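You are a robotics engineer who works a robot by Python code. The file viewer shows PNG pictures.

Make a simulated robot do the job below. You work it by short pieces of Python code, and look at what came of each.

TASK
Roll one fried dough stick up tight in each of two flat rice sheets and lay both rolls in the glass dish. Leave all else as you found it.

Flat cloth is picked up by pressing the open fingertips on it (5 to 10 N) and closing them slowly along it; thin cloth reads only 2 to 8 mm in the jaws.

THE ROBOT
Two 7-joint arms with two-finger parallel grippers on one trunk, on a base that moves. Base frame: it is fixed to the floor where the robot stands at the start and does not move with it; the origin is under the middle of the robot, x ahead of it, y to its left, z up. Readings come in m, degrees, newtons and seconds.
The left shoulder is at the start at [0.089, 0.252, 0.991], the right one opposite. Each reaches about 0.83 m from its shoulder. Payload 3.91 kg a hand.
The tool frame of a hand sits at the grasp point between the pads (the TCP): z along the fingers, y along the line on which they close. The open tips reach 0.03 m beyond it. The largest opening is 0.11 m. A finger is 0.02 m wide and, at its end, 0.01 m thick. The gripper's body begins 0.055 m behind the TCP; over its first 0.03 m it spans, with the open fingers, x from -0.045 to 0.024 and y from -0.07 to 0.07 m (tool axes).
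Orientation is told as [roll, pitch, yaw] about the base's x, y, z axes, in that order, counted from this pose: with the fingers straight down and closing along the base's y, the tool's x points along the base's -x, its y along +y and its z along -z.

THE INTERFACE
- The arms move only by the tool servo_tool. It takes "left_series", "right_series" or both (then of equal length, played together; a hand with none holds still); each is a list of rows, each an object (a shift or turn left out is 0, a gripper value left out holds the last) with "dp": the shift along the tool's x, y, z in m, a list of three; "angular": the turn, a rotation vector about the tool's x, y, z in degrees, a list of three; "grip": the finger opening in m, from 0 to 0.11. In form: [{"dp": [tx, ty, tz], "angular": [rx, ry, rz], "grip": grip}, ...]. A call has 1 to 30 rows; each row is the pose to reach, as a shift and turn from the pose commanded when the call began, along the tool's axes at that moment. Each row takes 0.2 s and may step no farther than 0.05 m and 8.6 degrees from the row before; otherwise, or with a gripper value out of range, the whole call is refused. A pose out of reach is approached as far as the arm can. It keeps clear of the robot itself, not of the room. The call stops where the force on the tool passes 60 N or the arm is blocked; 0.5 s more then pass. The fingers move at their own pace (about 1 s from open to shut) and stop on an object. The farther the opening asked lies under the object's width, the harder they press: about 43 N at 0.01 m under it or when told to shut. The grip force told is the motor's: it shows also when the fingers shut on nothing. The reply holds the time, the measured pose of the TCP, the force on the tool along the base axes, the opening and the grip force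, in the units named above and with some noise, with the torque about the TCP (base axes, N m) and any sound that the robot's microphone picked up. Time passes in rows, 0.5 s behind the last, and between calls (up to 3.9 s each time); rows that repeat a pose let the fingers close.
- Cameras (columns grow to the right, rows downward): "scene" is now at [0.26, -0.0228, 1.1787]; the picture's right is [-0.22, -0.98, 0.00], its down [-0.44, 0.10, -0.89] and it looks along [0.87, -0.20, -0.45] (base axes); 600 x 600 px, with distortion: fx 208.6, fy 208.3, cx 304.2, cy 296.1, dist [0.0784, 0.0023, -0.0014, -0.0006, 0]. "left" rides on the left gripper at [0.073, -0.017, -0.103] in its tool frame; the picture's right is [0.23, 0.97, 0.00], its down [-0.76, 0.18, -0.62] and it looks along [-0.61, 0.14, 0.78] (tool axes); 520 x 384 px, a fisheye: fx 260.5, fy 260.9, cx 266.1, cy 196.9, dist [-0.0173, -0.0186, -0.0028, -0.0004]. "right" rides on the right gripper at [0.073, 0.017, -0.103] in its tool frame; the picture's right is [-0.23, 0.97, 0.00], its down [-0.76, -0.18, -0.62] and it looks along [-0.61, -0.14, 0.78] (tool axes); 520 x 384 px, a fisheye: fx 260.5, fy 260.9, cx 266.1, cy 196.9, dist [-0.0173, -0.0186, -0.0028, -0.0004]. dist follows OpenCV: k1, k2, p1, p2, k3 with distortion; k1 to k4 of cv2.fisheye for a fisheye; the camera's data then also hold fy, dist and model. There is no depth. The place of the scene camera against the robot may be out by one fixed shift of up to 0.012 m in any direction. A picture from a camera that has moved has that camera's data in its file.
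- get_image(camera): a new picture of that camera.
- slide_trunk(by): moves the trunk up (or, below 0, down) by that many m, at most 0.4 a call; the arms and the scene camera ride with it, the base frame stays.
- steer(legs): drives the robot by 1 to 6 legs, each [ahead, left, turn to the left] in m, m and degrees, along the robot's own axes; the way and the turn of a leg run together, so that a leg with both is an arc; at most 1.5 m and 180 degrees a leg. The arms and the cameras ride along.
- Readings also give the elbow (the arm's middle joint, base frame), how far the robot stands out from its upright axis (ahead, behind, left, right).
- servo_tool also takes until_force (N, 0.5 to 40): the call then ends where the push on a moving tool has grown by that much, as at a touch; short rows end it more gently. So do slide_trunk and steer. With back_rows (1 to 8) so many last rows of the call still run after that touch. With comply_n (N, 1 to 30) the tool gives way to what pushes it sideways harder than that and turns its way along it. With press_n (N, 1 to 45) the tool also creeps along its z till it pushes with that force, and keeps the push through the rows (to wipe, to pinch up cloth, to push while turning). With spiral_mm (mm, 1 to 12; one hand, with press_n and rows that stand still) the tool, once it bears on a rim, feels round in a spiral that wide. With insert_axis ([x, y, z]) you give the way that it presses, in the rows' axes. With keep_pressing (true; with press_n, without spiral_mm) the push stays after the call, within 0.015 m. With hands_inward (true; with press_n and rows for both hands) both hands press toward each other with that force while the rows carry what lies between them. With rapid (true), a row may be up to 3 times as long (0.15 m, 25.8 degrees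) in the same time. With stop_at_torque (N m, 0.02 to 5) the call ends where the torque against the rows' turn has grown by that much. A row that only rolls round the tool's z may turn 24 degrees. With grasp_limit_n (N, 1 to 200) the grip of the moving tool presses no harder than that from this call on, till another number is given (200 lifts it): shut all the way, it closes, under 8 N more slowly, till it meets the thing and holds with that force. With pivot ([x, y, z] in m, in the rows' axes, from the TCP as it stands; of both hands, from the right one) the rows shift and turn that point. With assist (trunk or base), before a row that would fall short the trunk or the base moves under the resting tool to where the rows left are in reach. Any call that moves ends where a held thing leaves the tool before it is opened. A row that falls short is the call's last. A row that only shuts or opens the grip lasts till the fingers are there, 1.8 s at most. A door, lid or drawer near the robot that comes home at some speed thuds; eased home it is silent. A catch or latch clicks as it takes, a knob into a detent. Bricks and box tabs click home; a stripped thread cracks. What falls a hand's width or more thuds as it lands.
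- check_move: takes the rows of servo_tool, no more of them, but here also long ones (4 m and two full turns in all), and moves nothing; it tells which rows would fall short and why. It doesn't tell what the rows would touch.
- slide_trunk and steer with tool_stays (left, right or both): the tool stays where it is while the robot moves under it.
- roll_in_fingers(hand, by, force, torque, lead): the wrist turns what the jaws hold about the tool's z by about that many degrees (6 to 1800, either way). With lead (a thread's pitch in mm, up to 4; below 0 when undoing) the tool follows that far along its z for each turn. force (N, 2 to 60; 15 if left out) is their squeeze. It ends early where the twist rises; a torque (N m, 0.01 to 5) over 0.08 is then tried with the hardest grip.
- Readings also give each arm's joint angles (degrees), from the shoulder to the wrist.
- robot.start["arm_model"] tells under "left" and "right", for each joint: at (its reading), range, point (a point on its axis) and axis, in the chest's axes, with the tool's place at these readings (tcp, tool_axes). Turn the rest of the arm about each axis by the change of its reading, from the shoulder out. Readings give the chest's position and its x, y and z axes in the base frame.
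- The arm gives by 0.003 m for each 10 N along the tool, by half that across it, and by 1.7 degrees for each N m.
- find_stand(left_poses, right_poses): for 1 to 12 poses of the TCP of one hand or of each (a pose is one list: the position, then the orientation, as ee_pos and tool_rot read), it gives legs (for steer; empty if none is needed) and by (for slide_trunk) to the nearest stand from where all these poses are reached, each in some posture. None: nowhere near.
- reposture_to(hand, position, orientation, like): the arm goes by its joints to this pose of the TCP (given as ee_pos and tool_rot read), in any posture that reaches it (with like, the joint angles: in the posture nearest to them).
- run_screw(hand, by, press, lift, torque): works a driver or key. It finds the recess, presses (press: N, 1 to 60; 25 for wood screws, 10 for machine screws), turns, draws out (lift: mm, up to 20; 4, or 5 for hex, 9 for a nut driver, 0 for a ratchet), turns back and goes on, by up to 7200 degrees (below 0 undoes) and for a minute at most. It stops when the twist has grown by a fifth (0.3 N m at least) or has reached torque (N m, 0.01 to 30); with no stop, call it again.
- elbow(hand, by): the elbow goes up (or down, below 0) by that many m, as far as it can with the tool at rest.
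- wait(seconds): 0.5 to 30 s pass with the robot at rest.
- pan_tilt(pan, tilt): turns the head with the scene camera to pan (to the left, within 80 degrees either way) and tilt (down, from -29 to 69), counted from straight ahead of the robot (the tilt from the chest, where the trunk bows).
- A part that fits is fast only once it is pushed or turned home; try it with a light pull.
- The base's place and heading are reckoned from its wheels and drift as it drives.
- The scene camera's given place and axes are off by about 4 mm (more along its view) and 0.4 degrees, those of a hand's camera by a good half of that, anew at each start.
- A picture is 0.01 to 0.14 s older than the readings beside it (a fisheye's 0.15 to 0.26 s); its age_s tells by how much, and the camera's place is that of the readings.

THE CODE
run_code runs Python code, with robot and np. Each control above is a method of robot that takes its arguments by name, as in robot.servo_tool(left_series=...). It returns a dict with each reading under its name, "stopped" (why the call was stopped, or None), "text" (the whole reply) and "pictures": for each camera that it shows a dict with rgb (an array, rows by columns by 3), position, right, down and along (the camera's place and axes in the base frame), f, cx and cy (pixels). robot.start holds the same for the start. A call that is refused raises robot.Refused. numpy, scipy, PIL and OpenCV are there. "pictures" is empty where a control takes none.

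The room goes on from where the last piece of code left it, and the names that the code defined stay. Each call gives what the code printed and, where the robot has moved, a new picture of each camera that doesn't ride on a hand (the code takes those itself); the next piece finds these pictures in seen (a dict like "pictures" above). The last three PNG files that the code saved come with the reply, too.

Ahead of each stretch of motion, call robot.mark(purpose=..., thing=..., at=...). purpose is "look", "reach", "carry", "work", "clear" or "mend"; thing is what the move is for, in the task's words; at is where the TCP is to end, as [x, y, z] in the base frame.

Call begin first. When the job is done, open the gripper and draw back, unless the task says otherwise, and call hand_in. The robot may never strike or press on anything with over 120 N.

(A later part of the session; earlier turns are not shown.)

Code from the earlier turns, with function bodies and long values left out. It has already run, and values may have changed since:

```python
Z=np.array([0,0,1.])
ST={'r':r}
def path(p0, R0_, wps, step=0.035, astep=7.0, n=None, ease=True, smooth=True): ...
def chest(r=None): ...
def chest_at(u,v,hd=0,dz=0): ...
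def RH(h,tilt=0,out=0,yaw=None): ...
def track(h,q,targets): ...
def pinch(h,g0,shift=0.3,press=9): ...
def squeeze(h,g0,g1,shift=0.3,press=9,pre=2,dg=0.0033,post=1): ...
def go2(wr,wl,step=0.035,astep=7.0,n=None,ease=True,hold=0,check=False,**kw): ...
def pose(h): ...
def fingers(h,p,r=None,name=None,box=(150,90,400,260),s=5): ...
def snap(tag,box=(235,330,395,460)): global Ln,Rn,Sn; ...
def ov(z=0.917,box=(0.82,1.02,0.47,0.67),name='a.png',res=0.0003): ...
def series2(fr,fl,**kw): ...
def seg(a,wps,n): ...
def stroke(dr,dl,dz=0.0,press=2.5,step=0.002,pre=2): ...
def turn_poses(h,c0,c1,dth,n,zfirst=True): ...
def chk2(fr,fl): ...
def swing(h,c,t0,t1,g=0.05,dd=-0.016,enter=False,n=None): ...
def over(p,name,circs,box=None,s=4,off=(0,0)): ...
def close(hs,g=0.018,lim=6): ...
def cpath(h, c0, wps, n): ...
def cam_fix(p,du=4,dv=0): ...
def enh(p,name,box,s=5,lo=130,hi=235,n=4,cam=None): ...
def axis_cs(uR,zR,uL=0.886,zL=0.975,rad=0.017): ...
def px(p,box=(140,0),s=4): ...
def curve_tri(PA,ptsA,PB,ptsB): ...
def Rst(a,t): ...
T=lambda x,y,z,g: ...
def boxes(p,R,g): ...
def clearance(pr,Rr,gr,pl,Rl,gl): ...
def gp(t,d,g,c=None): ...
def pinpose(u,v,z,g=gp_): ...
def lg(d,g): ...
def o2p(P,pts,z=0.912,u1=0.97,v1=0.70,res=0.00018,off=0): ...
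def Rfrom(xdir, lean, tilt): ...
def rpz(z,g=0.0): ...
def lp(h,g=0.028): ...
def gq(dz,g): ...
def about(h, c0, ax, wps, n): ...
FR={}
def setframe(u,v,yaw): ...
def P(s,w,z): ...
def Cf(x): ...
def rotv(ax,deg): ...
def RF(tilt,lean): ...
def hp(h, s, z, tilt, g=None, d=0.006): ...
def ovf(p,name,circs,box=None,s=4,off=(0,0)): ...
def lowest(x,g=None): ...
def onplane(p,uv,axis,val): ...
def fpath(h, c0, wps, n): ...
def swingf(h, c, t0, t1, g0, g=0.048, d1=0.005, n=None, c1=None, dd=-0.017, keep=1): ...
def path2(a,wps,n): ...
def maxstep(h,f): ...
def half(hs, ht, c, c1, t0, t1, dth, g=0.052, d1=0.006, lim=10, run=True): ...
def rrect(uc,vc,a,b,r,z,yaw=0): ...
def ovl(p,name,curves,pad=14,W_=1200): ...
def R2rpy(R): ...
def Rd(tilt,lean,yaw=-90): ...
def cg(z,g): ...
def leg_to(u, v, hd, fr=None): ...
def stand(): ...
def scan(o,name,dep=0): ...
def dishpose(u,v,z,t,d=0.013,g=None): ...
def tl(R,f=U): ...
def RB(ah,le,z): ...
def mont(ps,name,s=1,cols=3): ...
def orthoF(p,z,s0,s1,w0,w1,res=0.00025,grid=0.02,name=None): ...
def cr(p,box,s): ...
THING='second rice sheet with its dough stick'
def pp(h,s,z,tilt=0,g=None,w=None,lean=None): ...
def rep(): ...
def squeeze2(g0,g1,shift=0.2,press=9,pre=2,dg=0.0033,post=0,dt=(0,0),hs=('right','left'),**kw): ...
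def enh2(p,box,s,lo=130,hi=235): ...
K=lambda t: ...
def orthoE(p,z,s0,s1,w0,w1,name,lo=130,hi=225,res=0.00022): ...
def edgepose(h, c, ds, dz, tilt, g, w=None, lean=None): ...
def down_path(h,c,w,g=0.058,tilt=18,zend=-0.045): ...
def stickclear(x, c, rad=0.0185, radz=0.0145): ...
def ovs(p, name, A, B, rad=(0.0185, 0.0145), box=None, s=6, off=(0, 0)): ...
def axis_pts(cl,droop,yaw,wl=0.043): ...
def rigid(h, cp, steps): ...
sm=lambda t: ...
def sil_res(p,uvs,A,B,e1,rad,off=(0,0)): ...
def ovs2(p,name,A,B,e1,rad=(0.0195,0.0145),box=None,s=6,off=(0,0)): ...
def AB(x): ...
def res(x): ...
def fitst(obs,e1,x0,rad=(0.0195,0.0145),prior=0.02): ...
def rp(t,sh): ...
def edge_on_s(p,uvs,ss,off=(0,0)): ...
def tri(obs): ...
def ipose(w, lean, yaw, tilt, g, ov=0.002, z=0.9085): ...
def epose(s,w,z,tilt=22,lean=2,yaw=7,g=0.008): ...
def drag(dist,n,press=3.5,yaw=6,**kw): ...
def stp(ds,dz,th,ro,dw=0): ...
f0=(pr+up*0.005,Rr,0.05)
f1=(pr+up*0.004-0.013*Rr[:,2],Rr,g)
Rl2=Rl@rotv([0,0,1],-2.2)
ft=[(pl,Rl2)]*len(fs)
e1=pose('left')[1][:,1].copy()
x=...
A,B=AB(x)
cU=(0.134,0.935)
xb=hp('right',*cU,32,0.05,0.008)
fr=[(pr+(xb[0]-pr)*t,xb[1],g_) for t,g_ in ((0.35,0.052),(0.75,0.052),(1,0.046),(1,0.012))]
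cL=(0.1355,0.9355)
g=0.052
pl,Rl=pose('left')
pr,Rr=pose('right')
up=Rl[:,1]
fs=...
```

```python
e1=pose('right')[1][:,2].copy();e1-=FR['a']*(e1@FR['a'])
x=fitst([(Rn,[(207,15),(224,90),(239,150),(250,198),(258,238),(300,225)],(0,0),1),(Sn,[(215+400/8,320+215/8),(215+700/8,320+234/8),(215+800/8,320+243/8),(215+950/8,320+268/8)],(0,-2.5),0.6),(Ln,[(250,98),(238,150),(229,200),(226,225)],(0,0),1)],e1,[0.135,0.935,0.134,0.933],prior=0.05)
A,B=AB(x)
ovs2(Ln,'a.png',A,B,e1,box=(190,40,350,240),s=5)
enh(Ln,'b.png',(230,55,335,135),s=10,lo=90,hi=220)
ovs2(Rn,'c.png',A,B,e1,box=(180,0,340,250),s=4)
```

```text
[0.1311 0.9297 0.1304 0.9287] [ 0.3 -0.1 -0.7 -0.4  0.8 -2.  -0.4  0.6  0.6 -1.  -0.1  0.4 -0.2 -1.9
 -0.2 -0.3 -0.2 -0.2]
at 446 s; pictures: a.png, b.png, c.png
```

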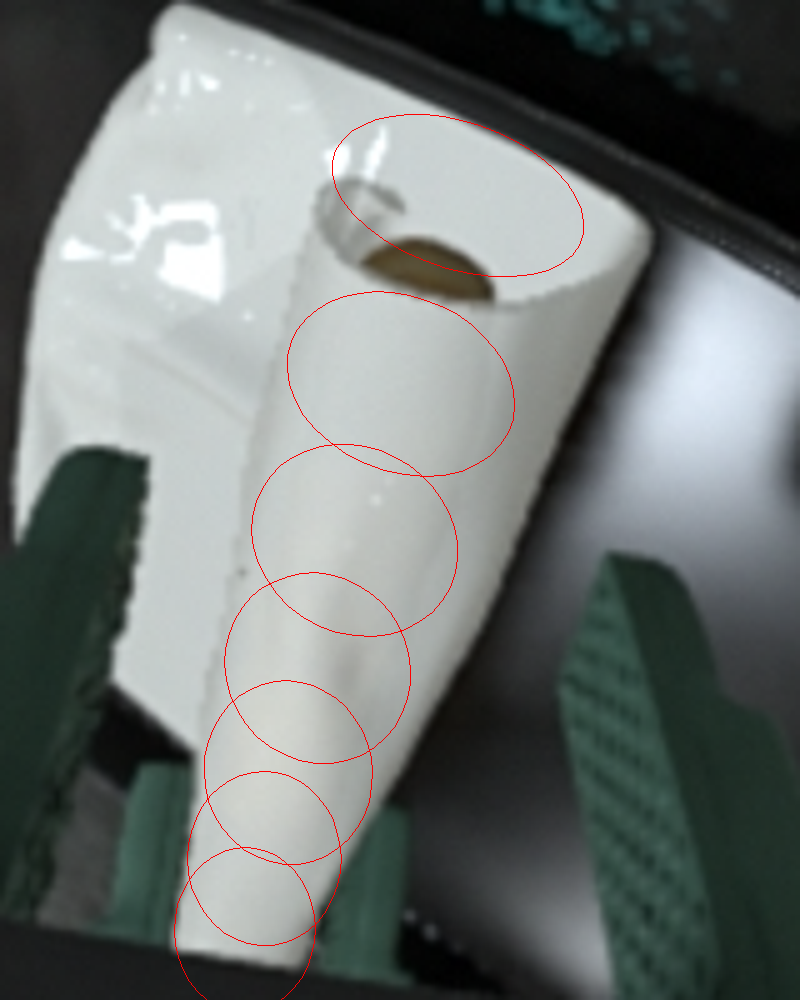

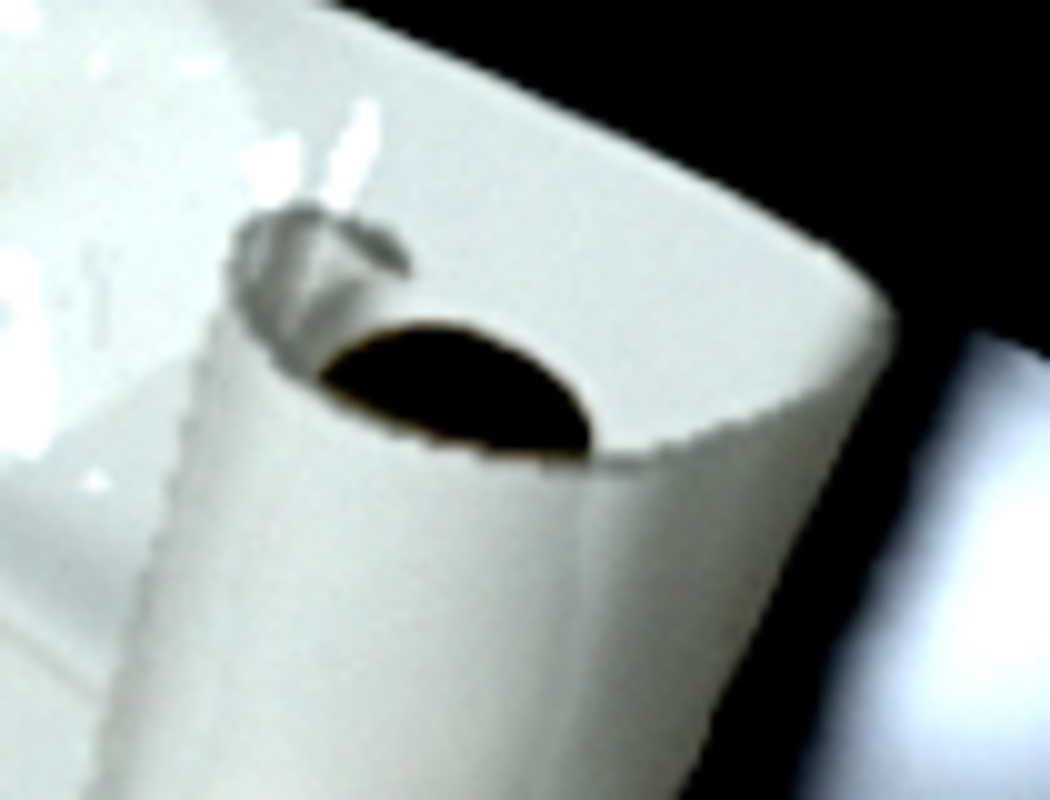

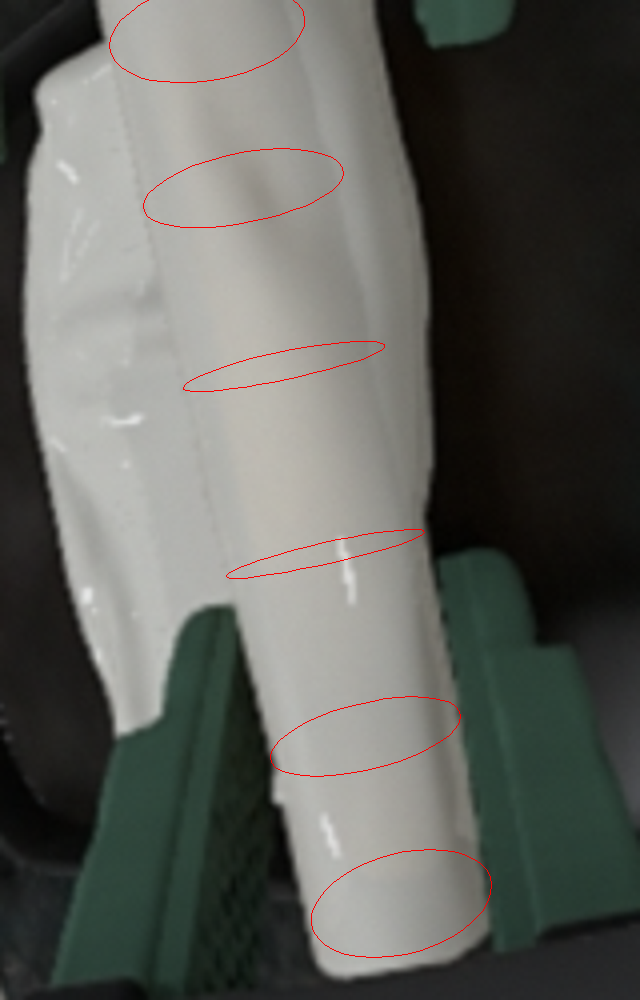

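```python
cL=(0.1325,0.9297)
pl,Rl=pose('left');pr,Rr=pose('right')
xb=hp('left',*cL,21,0.052,0.008)
fl=path(pl,Rl,[hp('left',*cL,24,0.052,-0.008),xb],n=4,ease=False)+[(xb[0],xb[1],0.012)]
print([lowest(x_) for x_ in fl],[float(clearance(pr,Rr,0.026,*x_)[0]) for x_ in fl],maxstep('left',fl))
if chk2(None,fl):
    robot.mark(purpose='reach',thing=THING+' (next grip for winding)',at=xb[0].tolist())
    series2(None,fl,grasp_limit_n=9);rep();snap('n22',box=(215,320,375,450))
```

```text
[(0.9286, 0.9808), (0.9248, 0.9804), (0.9192, 0.978), (0.9071, 0.9687), (0.9142, 0.9687)] [0.0199, 0.0199, 0.02, 0.0194, 0.0194] [0.015 2.906]
every row is in reach
t 449.3 stop=None
 right uvz [1.0851 0.7377 0.9517] rot [-33.8, 18.0, 167.6] F(uvz) [-0.   0.7  0. ] T [-0.06  0.01  0.02] gap 0.0262 gf 8.9 q [121.3, 17.9, -99.6, 69.8, -46.1, 83.0, -32.4]
 left uvz [1.1776 0.7207 0.9496] rot [-21.7, -12.9, -175.8] F(uvz) [ 1.   0.1 -0.3] T [ 0.03 -0.05 -0.03] gap 0.0295 gf 5.7 q [124.9, 19.1, -101.4, 74.3, 123.8, -86.5, -40.9]
  | left joints allow a turn about the tool's z of: [130.0, -230.0]
  | stops so far: 1
right tip [ 0.1313 -0.0394  0.928 ] (32, 21, 0) F [-0.7 -0.2  0. ] T [ 0.   -0.06  0.02] gap 0.0262 gf 8.9
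left tip [0.1309 0.0365 0.9224] (21, -14, 0) F [-0.3  1.  -0.3] T [ 0.04  0.04 -0.03] gap 0.0295 gf 5.7
at 449 s; pictures: scene, a.png, b.png, c.png
```

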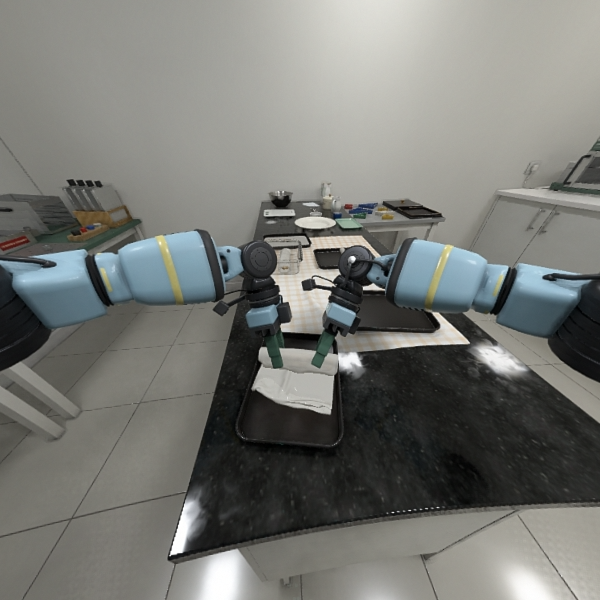

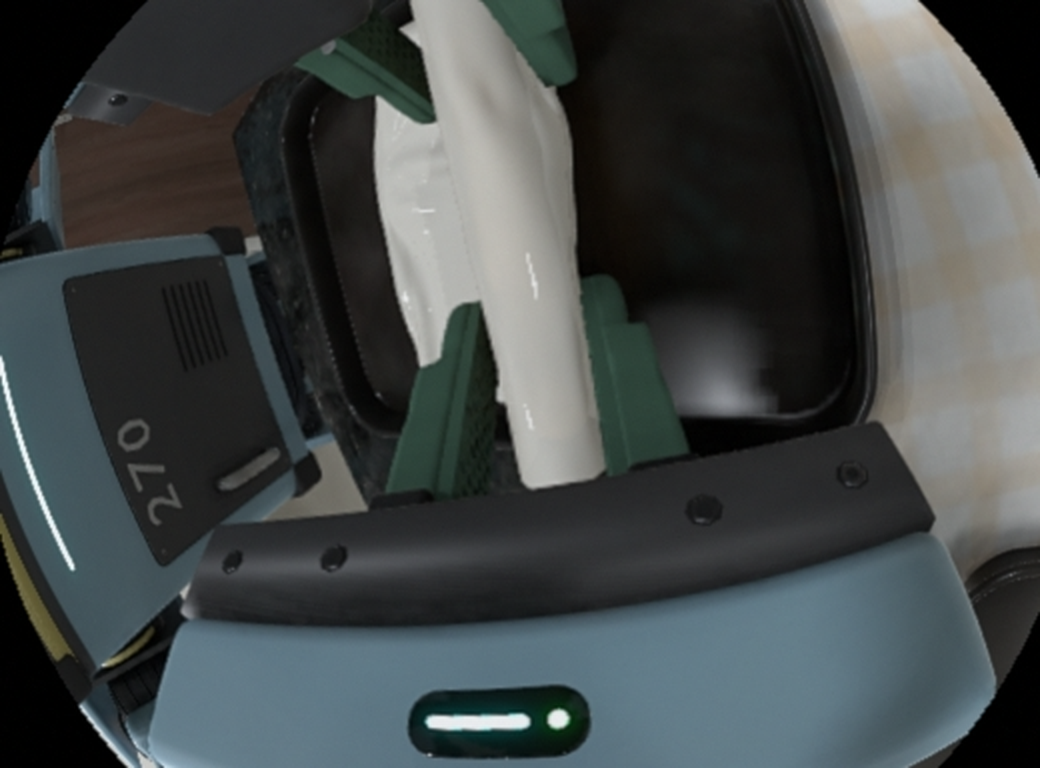

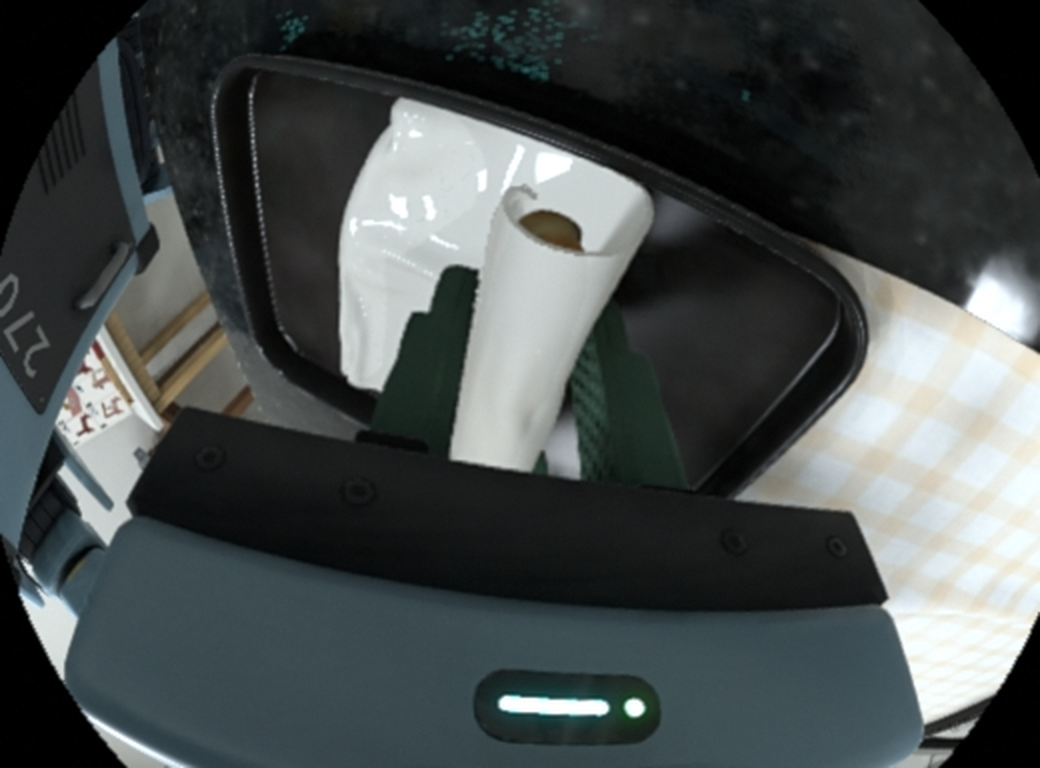

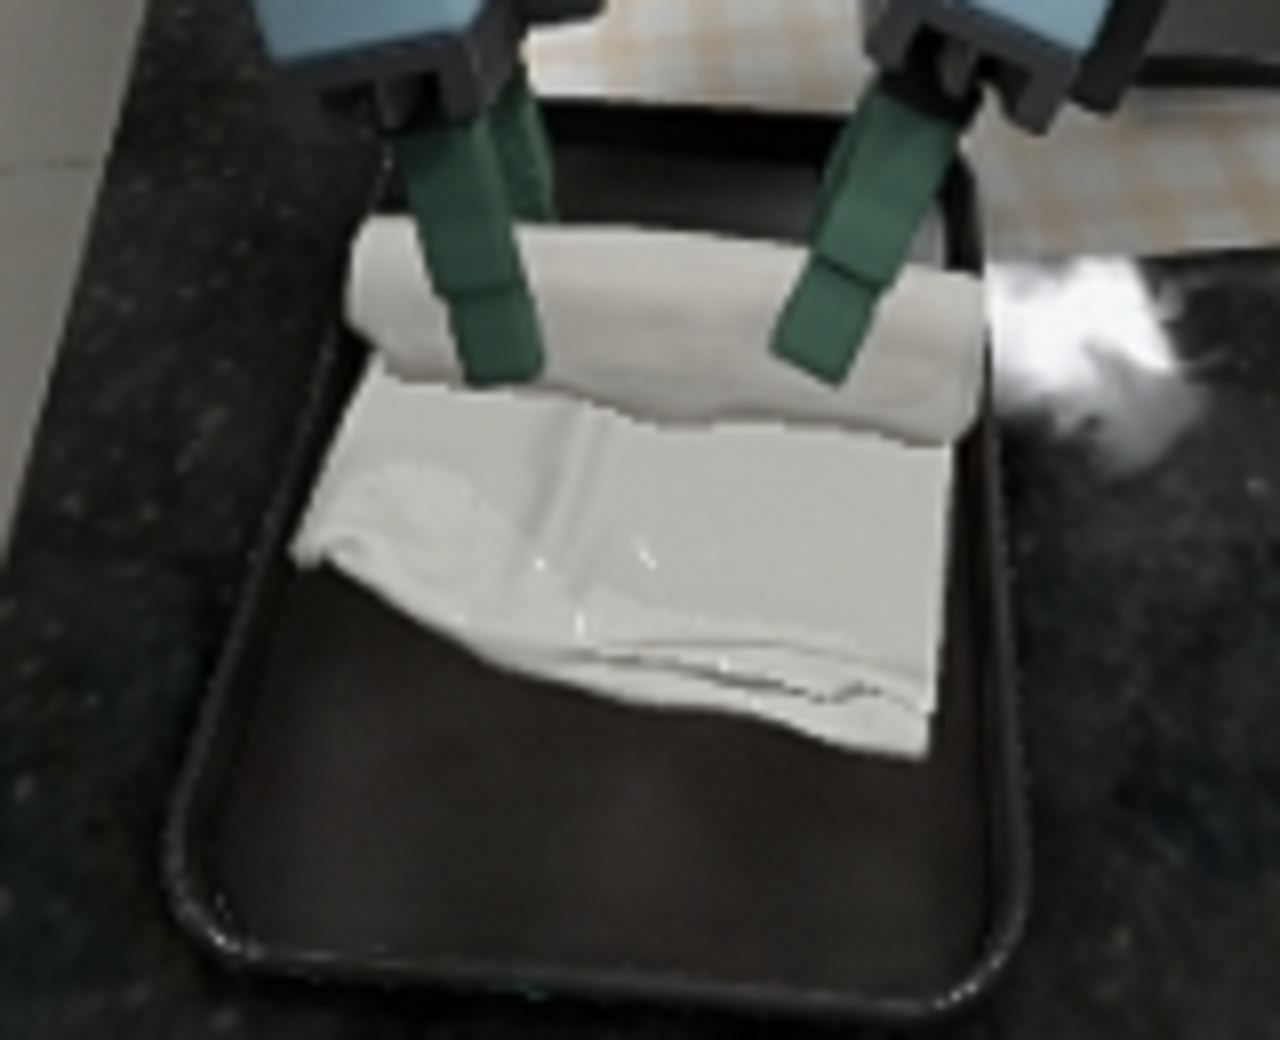

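```python
c0=(0.132,0.9297);wp=[(0.133,0.9305,-22,0),(0.131,0.9295,-44,0),(0.128,0.932,-64,0)]
fl=fpath('left',c0,wp,10);fr=fpath('right',c0,wp,10)
print([lowest(x_,0.029) for x_ in fl[-3:]],lowest(fr[-1],0.026),min(clearance(*a_[:2],0.026,*b_[:2],0.029) for a_,b_ in zip(fr,fl)),maxstep('left',fl))
if chk2(fr,fl):
    robot.mark(purpose='work',thing=THING+' (wind it up)',at=fl[-1][0].tolist())
    series2(fr,fl,grasp_limit_n=10);rep();snap('n23',box=(215,320,375,450))
```

```text
[(0.9097, 0.952), (0.9093, 0.9436), (0.9093, 0.9363)] (0.9154, 0.9471) (np.float64(0.019), 2, 1) [4.000e-03 7.897e+00]
every row is in reach
t 451.8 stop=None
 right uvz [1.0909 0.7687 0.9548] rot [34.1, 17.3, -169.1] F(uvz) [ 0.3  0.4 -1.5] T [-0.07  0.02  0.01] gap 0.0262 gf 8.8 q [140.0, 25.7, -115.3, 122.7, -122.3, 54.1, 20.6]
 left uvz [1.1839 0.7495 0.9472] rot [43.9, -10.3, 169.3] F(uvz) [-0.7 -0.1 -0.9] T [ 0.09 -0.02  0.03] gap 0.0279 gf 9.4 q [133.9, 33.9, -113.5, 128.4, 42.9, -59.7, 12.2]
  | left joints allow a turn about the tool's z of: [220.0, -250.0]
  | right joints allow a turn about the tool's z of: [210.0, -230.0]
  | stops so far: 1
right tip [ 0.1295 -0.041   0.9311] (-32, 21, 1) F [-0.5  0.2 -1.5] T [-0.01 -0.07  0.01] gap 0.0262 gf 8.8
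left tip [0.1317 0.0359 0.9259] (-43, -14, 0) F [ 0.3 -0.7 -0.9] T [-0.    0.09  0.03] gap 0.0279 gf 9.4
at 452 s; pictures: scene, a.png, b.png, c.png
```

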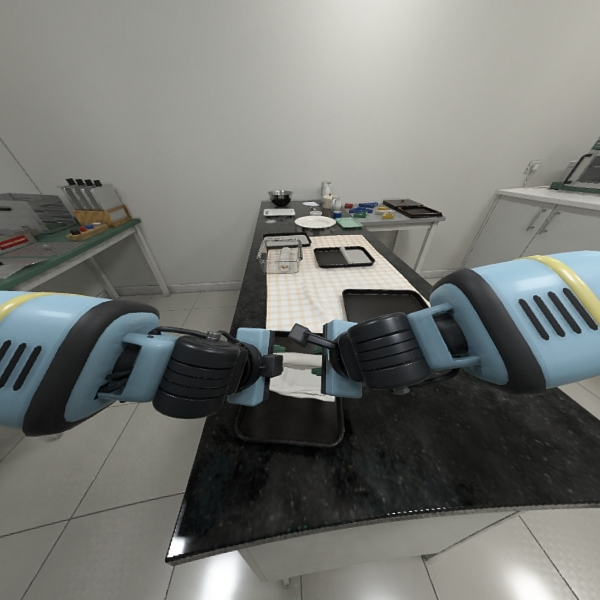

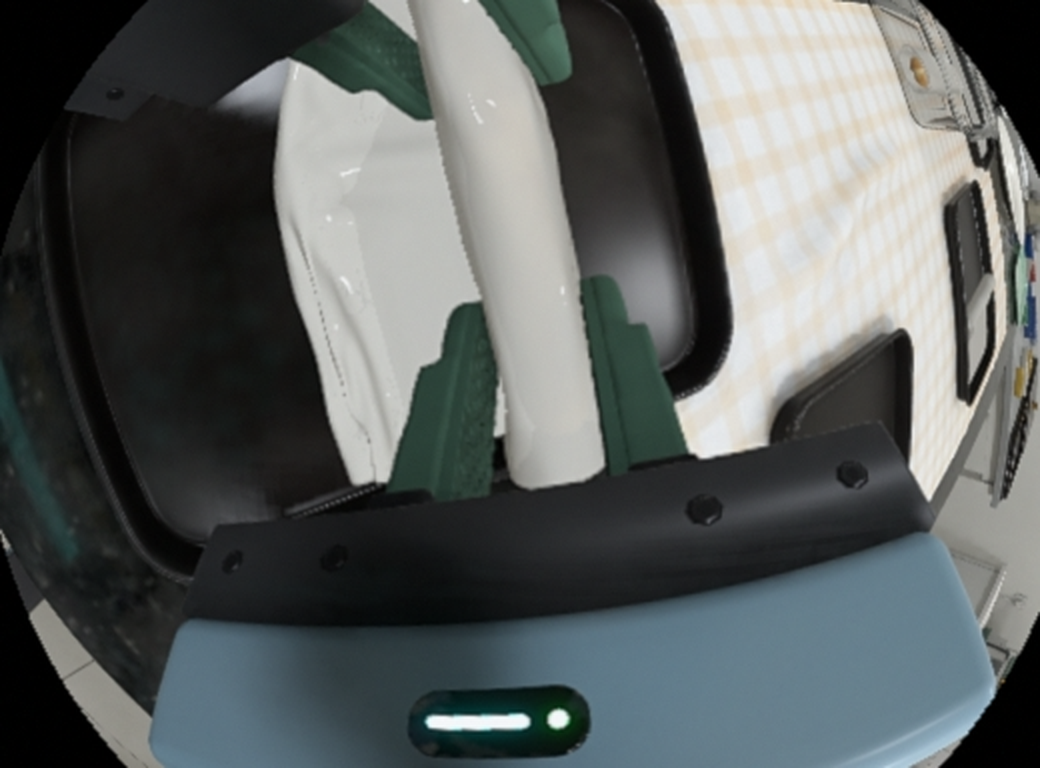

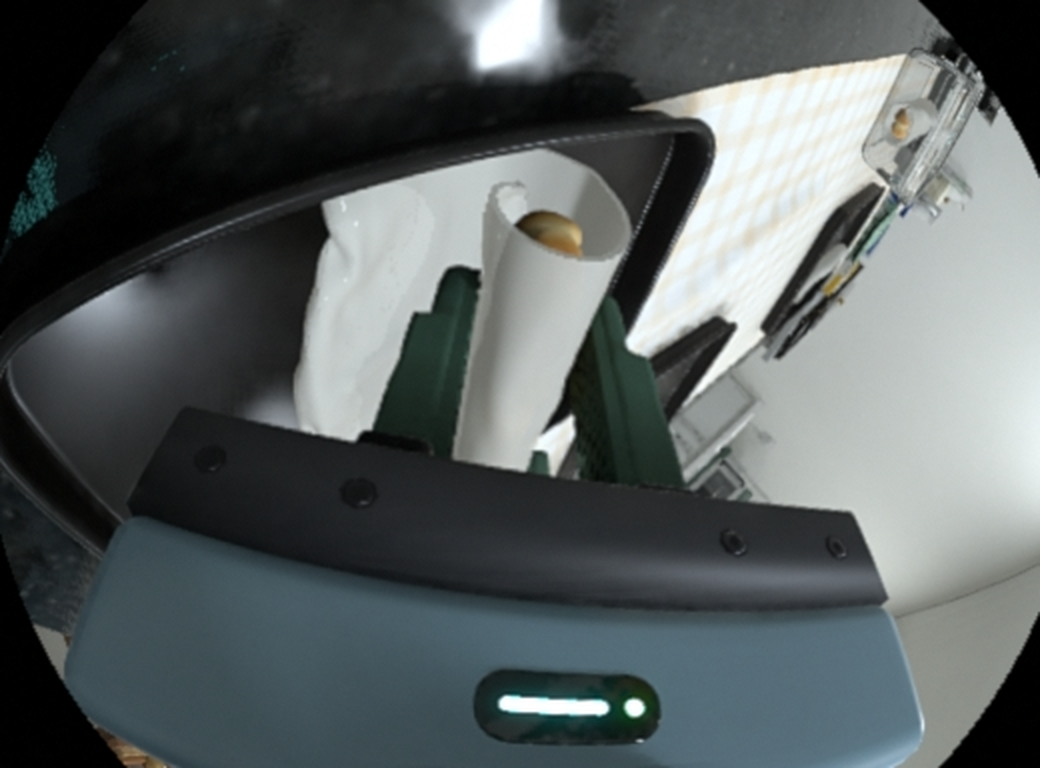

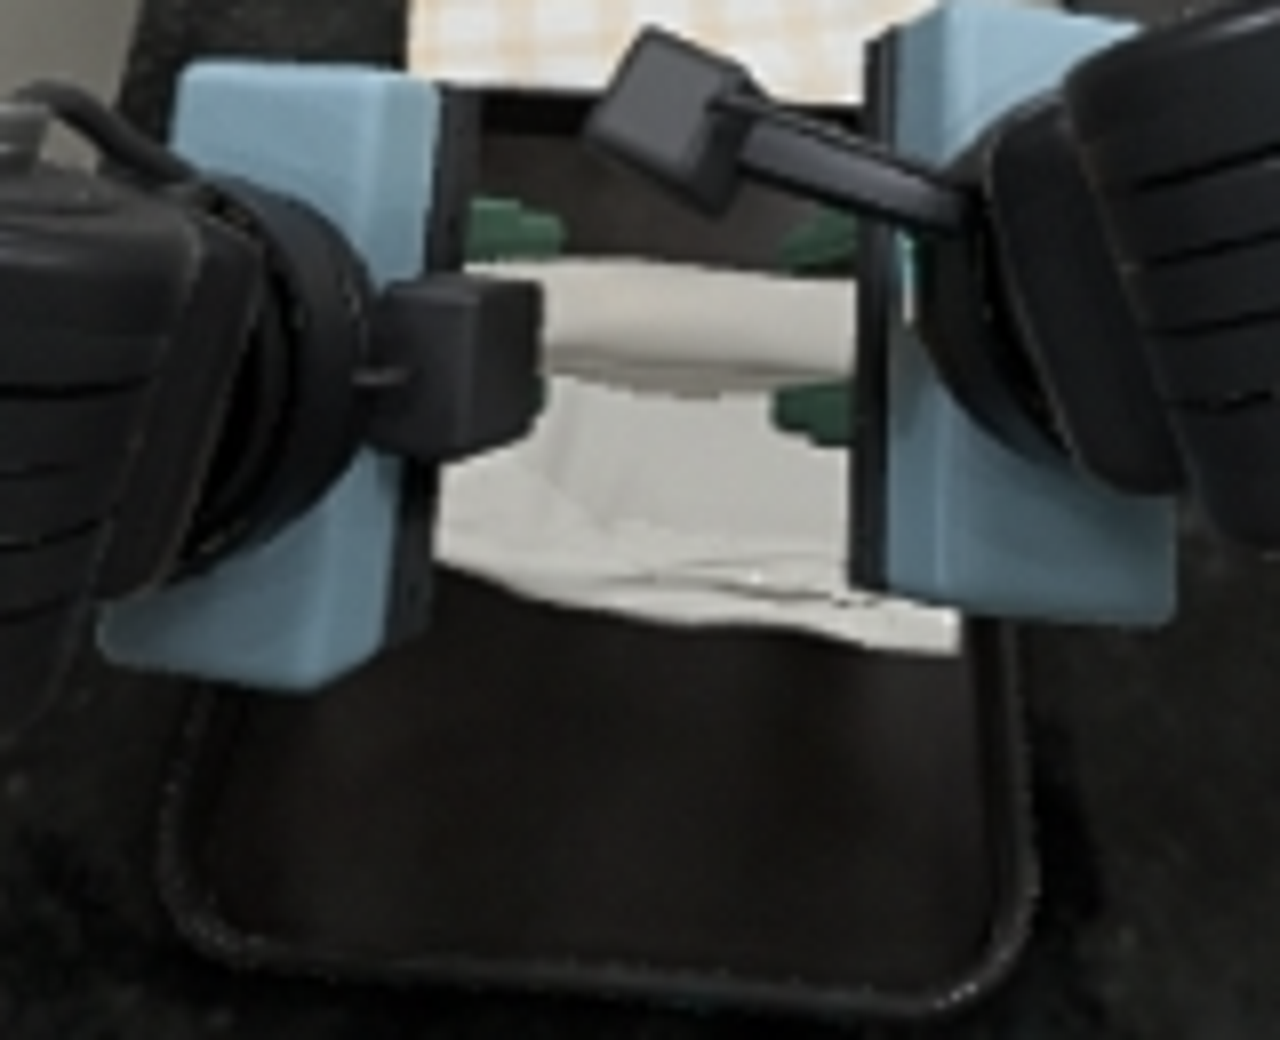

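```python
cV=(0.128,0.932);cW=(0.128,0.935);g=0.056
pr,Rr=pose('right');pl,Rl=pose('left');up=Rr[:,1]
fs=[(pr+up*0.004,Rr,0.042),(pr+up*0.005-0.010*Rr[:,2],Rr,g)]+[hp('right',*cW,t,g,d_) for t,d_ in zip(np.linspace(-27,30,9),[-0.016,-0.02,-0.021,-0.021,-0.021,-0.021,-0.02,-0.019,-0.017])]
ft=[(pl+Z*0.003*min(1,max(0,(i-1)/6)),Rl) for i in range(len(fs))]
print([float(clearance(*a_,*b_,0.028)[0]) for a_,b_ in zip(fs,ft)],maxstep('right',fs),min(lowest(x_) for x_ in fs))
if chk2(fs,ft):
    robot.mark(purpose='reach',thing=THING+' (next grip for winding)',at=fs[-1][0].tolist())
    series2(fs,ft);rep();snap('n24',box=(215,320,375,450))
    e1=pose('left')[1][:,2].copy();e1-=FR['a']*(e1@FR['a'])
    A,B=AB([*cW,*cW]);ovs2(Rn,'a.png',A,B,e1,rad=(0.021,0.016),box=(180,0,340,250),s=4)
```

```text
[0.0197, 0.0255, 0.0324, 0.0346, 0.0405, 0.045, 0.0537, 0.0633, 0.0636, 0.0643, 0.0652] [0.012 7.125] (0.9137, 0.9496)
every row is in reach
t 454.5 stop=None
 right uvz [1.0761 0.7366 0.9725] rot [-32.1, 18.2, 167.9] F(uvz) [ 1.2  0.5 -0.3] T [-0.   -0.02  0.03] gap 0.0563 gf 0.1 q [123.9, 19.4, -99.8, 71.4, -45.6, 83.2, -32.1]
 left uvz [1.1839 0.7479 0.9511] rot [43.8, -10.2, 169.3] F(uvz) [ 0.6 -0.  -0.1] T [-0.01 -0.03 -0.02] gap 0.0264 gf 11.0 q [133.4, 33.8, -113.6, 128.1, 42.8, -59.6, 12.1]
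  | left joints allow a turn about the tool's z of: [220.0, -250.0]
  | right joints allow a turn about the tool's z of: [230.0, -150.0]
  | stops so far: 1
right tip [ 0.1351 -0.048   0.9484] (30, 21, 0) F [-0.8  1.1 -0.3] T [0.02 0.   0.03] gap 0.0563 gf 0.1
left tip [0.1333 0.0363 0.9298] (-43, -14, 0) F [-0.1  0.6 -0.1] T [ 0.03  0.   -0.02] gap 0.0264 gf 11.0
at 454 s; pictures: scene, b.png, c.png, a.png
```

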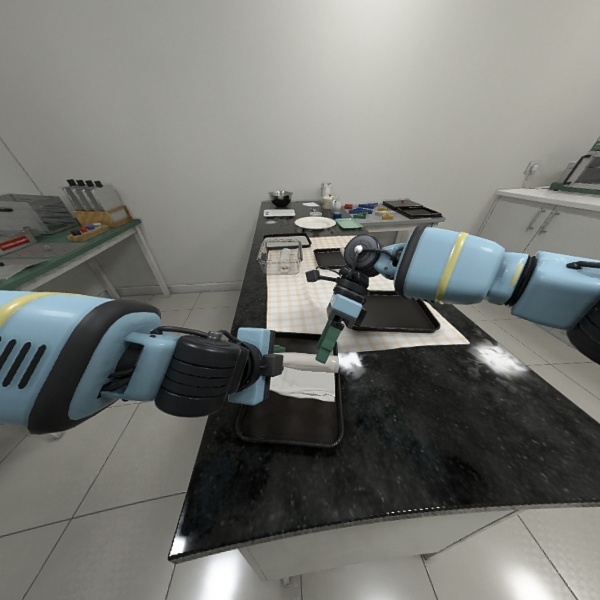

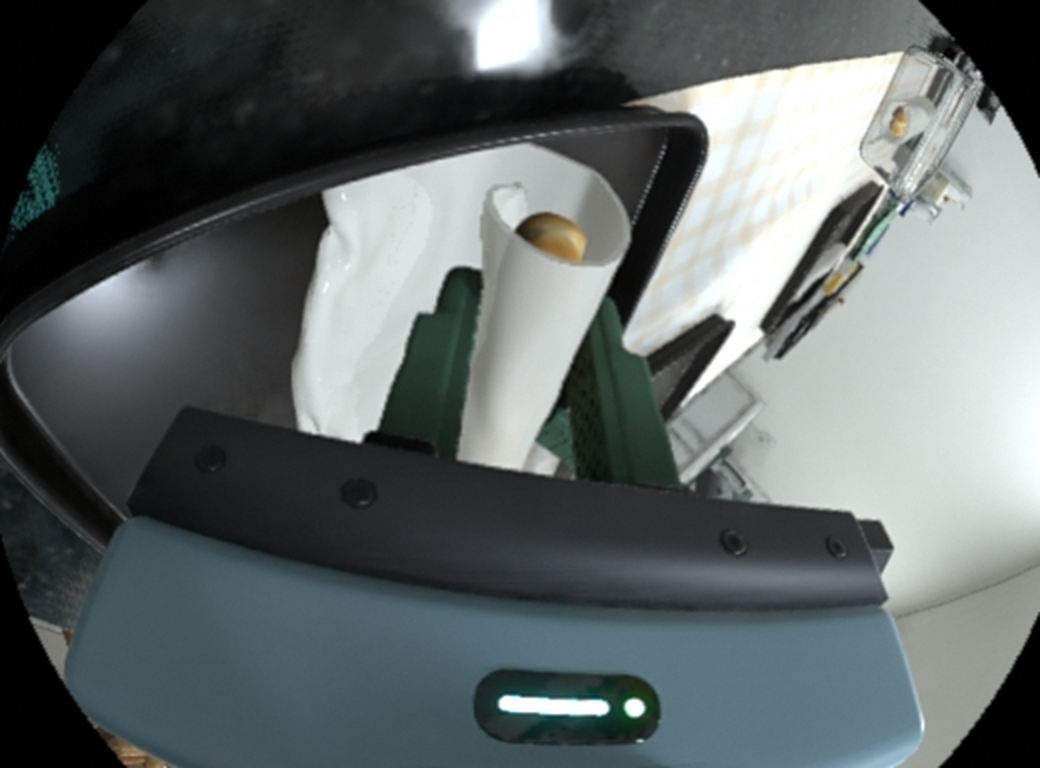

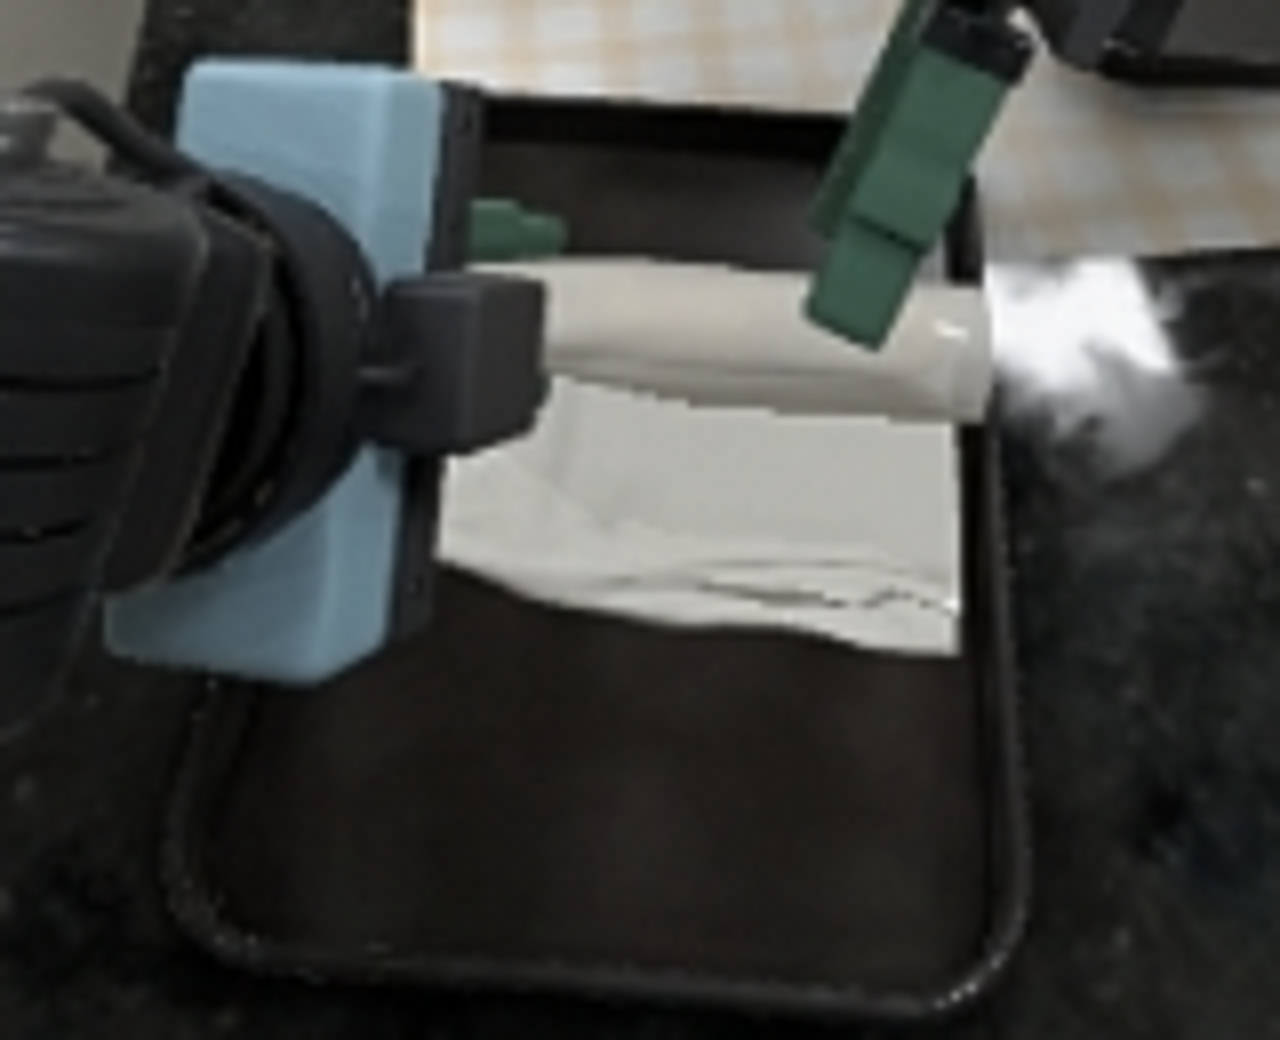

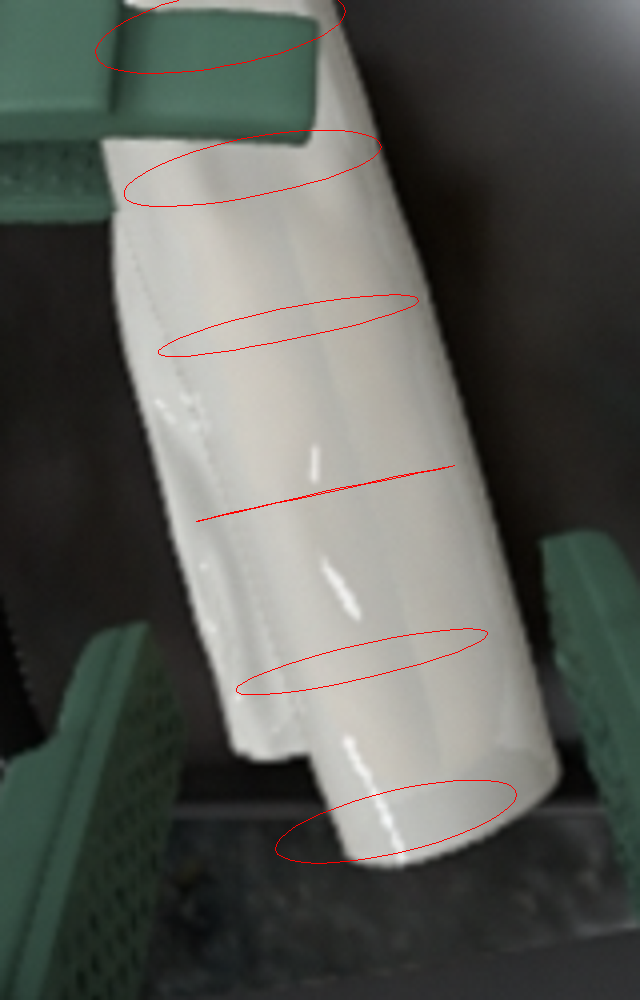

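```python
x=fitst([(Rn,[(180+345/4,30/4),(180+430/4,290/4),(180+500/4,540/4),(180+555/4,750/4),(180+105/4,150/4),(180+210/4,440/4),(180+312/4,760/4),(180+340/4,840/4)],(0,0),1),(Sn,[(215+700/8,320+262/8),(215+800/8,320+272/8),(215+950/8,320+287/8),(215+950/8,320+422/8),(215+750/8,320+408/8)],(0,-2.5),0.6)],e1,[0.128,0.935,0.132,0.931],rad=(0.02,0.0155),prior=0.1)
A,B=AB(x)
d_=(A-B)/np.linalg.norm(A-B);rv=np.cross(d_,FR['a']);ang=np.degrees(np.arcsin(np.linalg.norm(rv)));rv/=np.linalg.norm(rv);print(ang)
```

```text
[0.1275 0.9357 0.1292 0.9263] [ 1.4  1.   0.7  1.   2.   0.3  0.8  0.6 -0.3  0.2  1.1  0.4  2.4 -0.
  0.1 -0.3 -0.5]
6.5639491679537985
at 454 s; pictures: none, as the robot has not moved
```

```python
cp=P(0.1275,0.039,0.9355);pl,Rl=pose('left');pr,Rr=pose('right')
def lp(t):
    Rk=rotv(rv,5.5*t);return (cp+Rk@(pl-cp),Rk@Rl)
cW=(0.1285,0.9345)
xb=hp('right',*cW,30,0.054,0.008)
fl=[lp(t) for t in (0.35,0.75,1,1,1,1)]
fr=[(pr+(xb[0]-pr)*t,xb[1],g_) for t,g_ in ((0.1,0.056),(0.3,0.056),(0.6,0.056),(0.85,0.054),(1,0.05),(1,0.012))]
print(lowest(fl[-1],0.027),min(lowest(x_) for x_ in fr),tl(fl[-1][1],FR['f']))
if chk2(fr,fl):
    robot.mark(purpose='reach',thing=THING+' (next grip for winding)',at=xb[0].tolist())
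    series2(fr,fl,grasp_limit_n=10);rep();snap('n25',box=(215,320,375,450))
```

```text
(0.9114, 0.9343) (0.907, 0.9473) (-44, -19, 4)
every row is in reach
t 457.3 stop=None
 right uvz [1.0844 0.7441 0.951 ] rot [-31.5, 17.9, 168.3] F(uvz) [0.  1.9 0. ] T [-0.   -0.07  0.15] gap 0.0388 gf 8.8 q [123.3, 19.2, -101.7, 73.7, -46.2, 79.8, -31.6]
 left uvz [1.1858 0.7486 0.9515] rot [45.2, -15.4, 168.1] F(uvz) [-0.4 -2.2  0.3] T [ 0.02 -0.06  0.09] gap 0.0264 gf 10.6 q [131.1, 37.4, -112.6, 128.8, 39.3, -55.2, 13.4]
  | left joints allow a turn about the tool's z of: [230.0, -250.0]
  | right joints allow a turn about the tool's z of: [230.0, -150.0]
  | stops so far: 1
right tip [ 0.126  -0.0417  0.9267] (30, 21, 0) F [-1.9 -0.4  0. ] T [0.07 0.01 0.15] gap 0.0388 gf 8.8
left tip [0.1321 0.0357 0.9311] (-44, -18, 4) F [2.2 0.1 0.3] T [0.06 0.03 0.09] gap 0.0264 gf 10.6
at 457 s; pictures: scene, a.png, b.png, c.png
```

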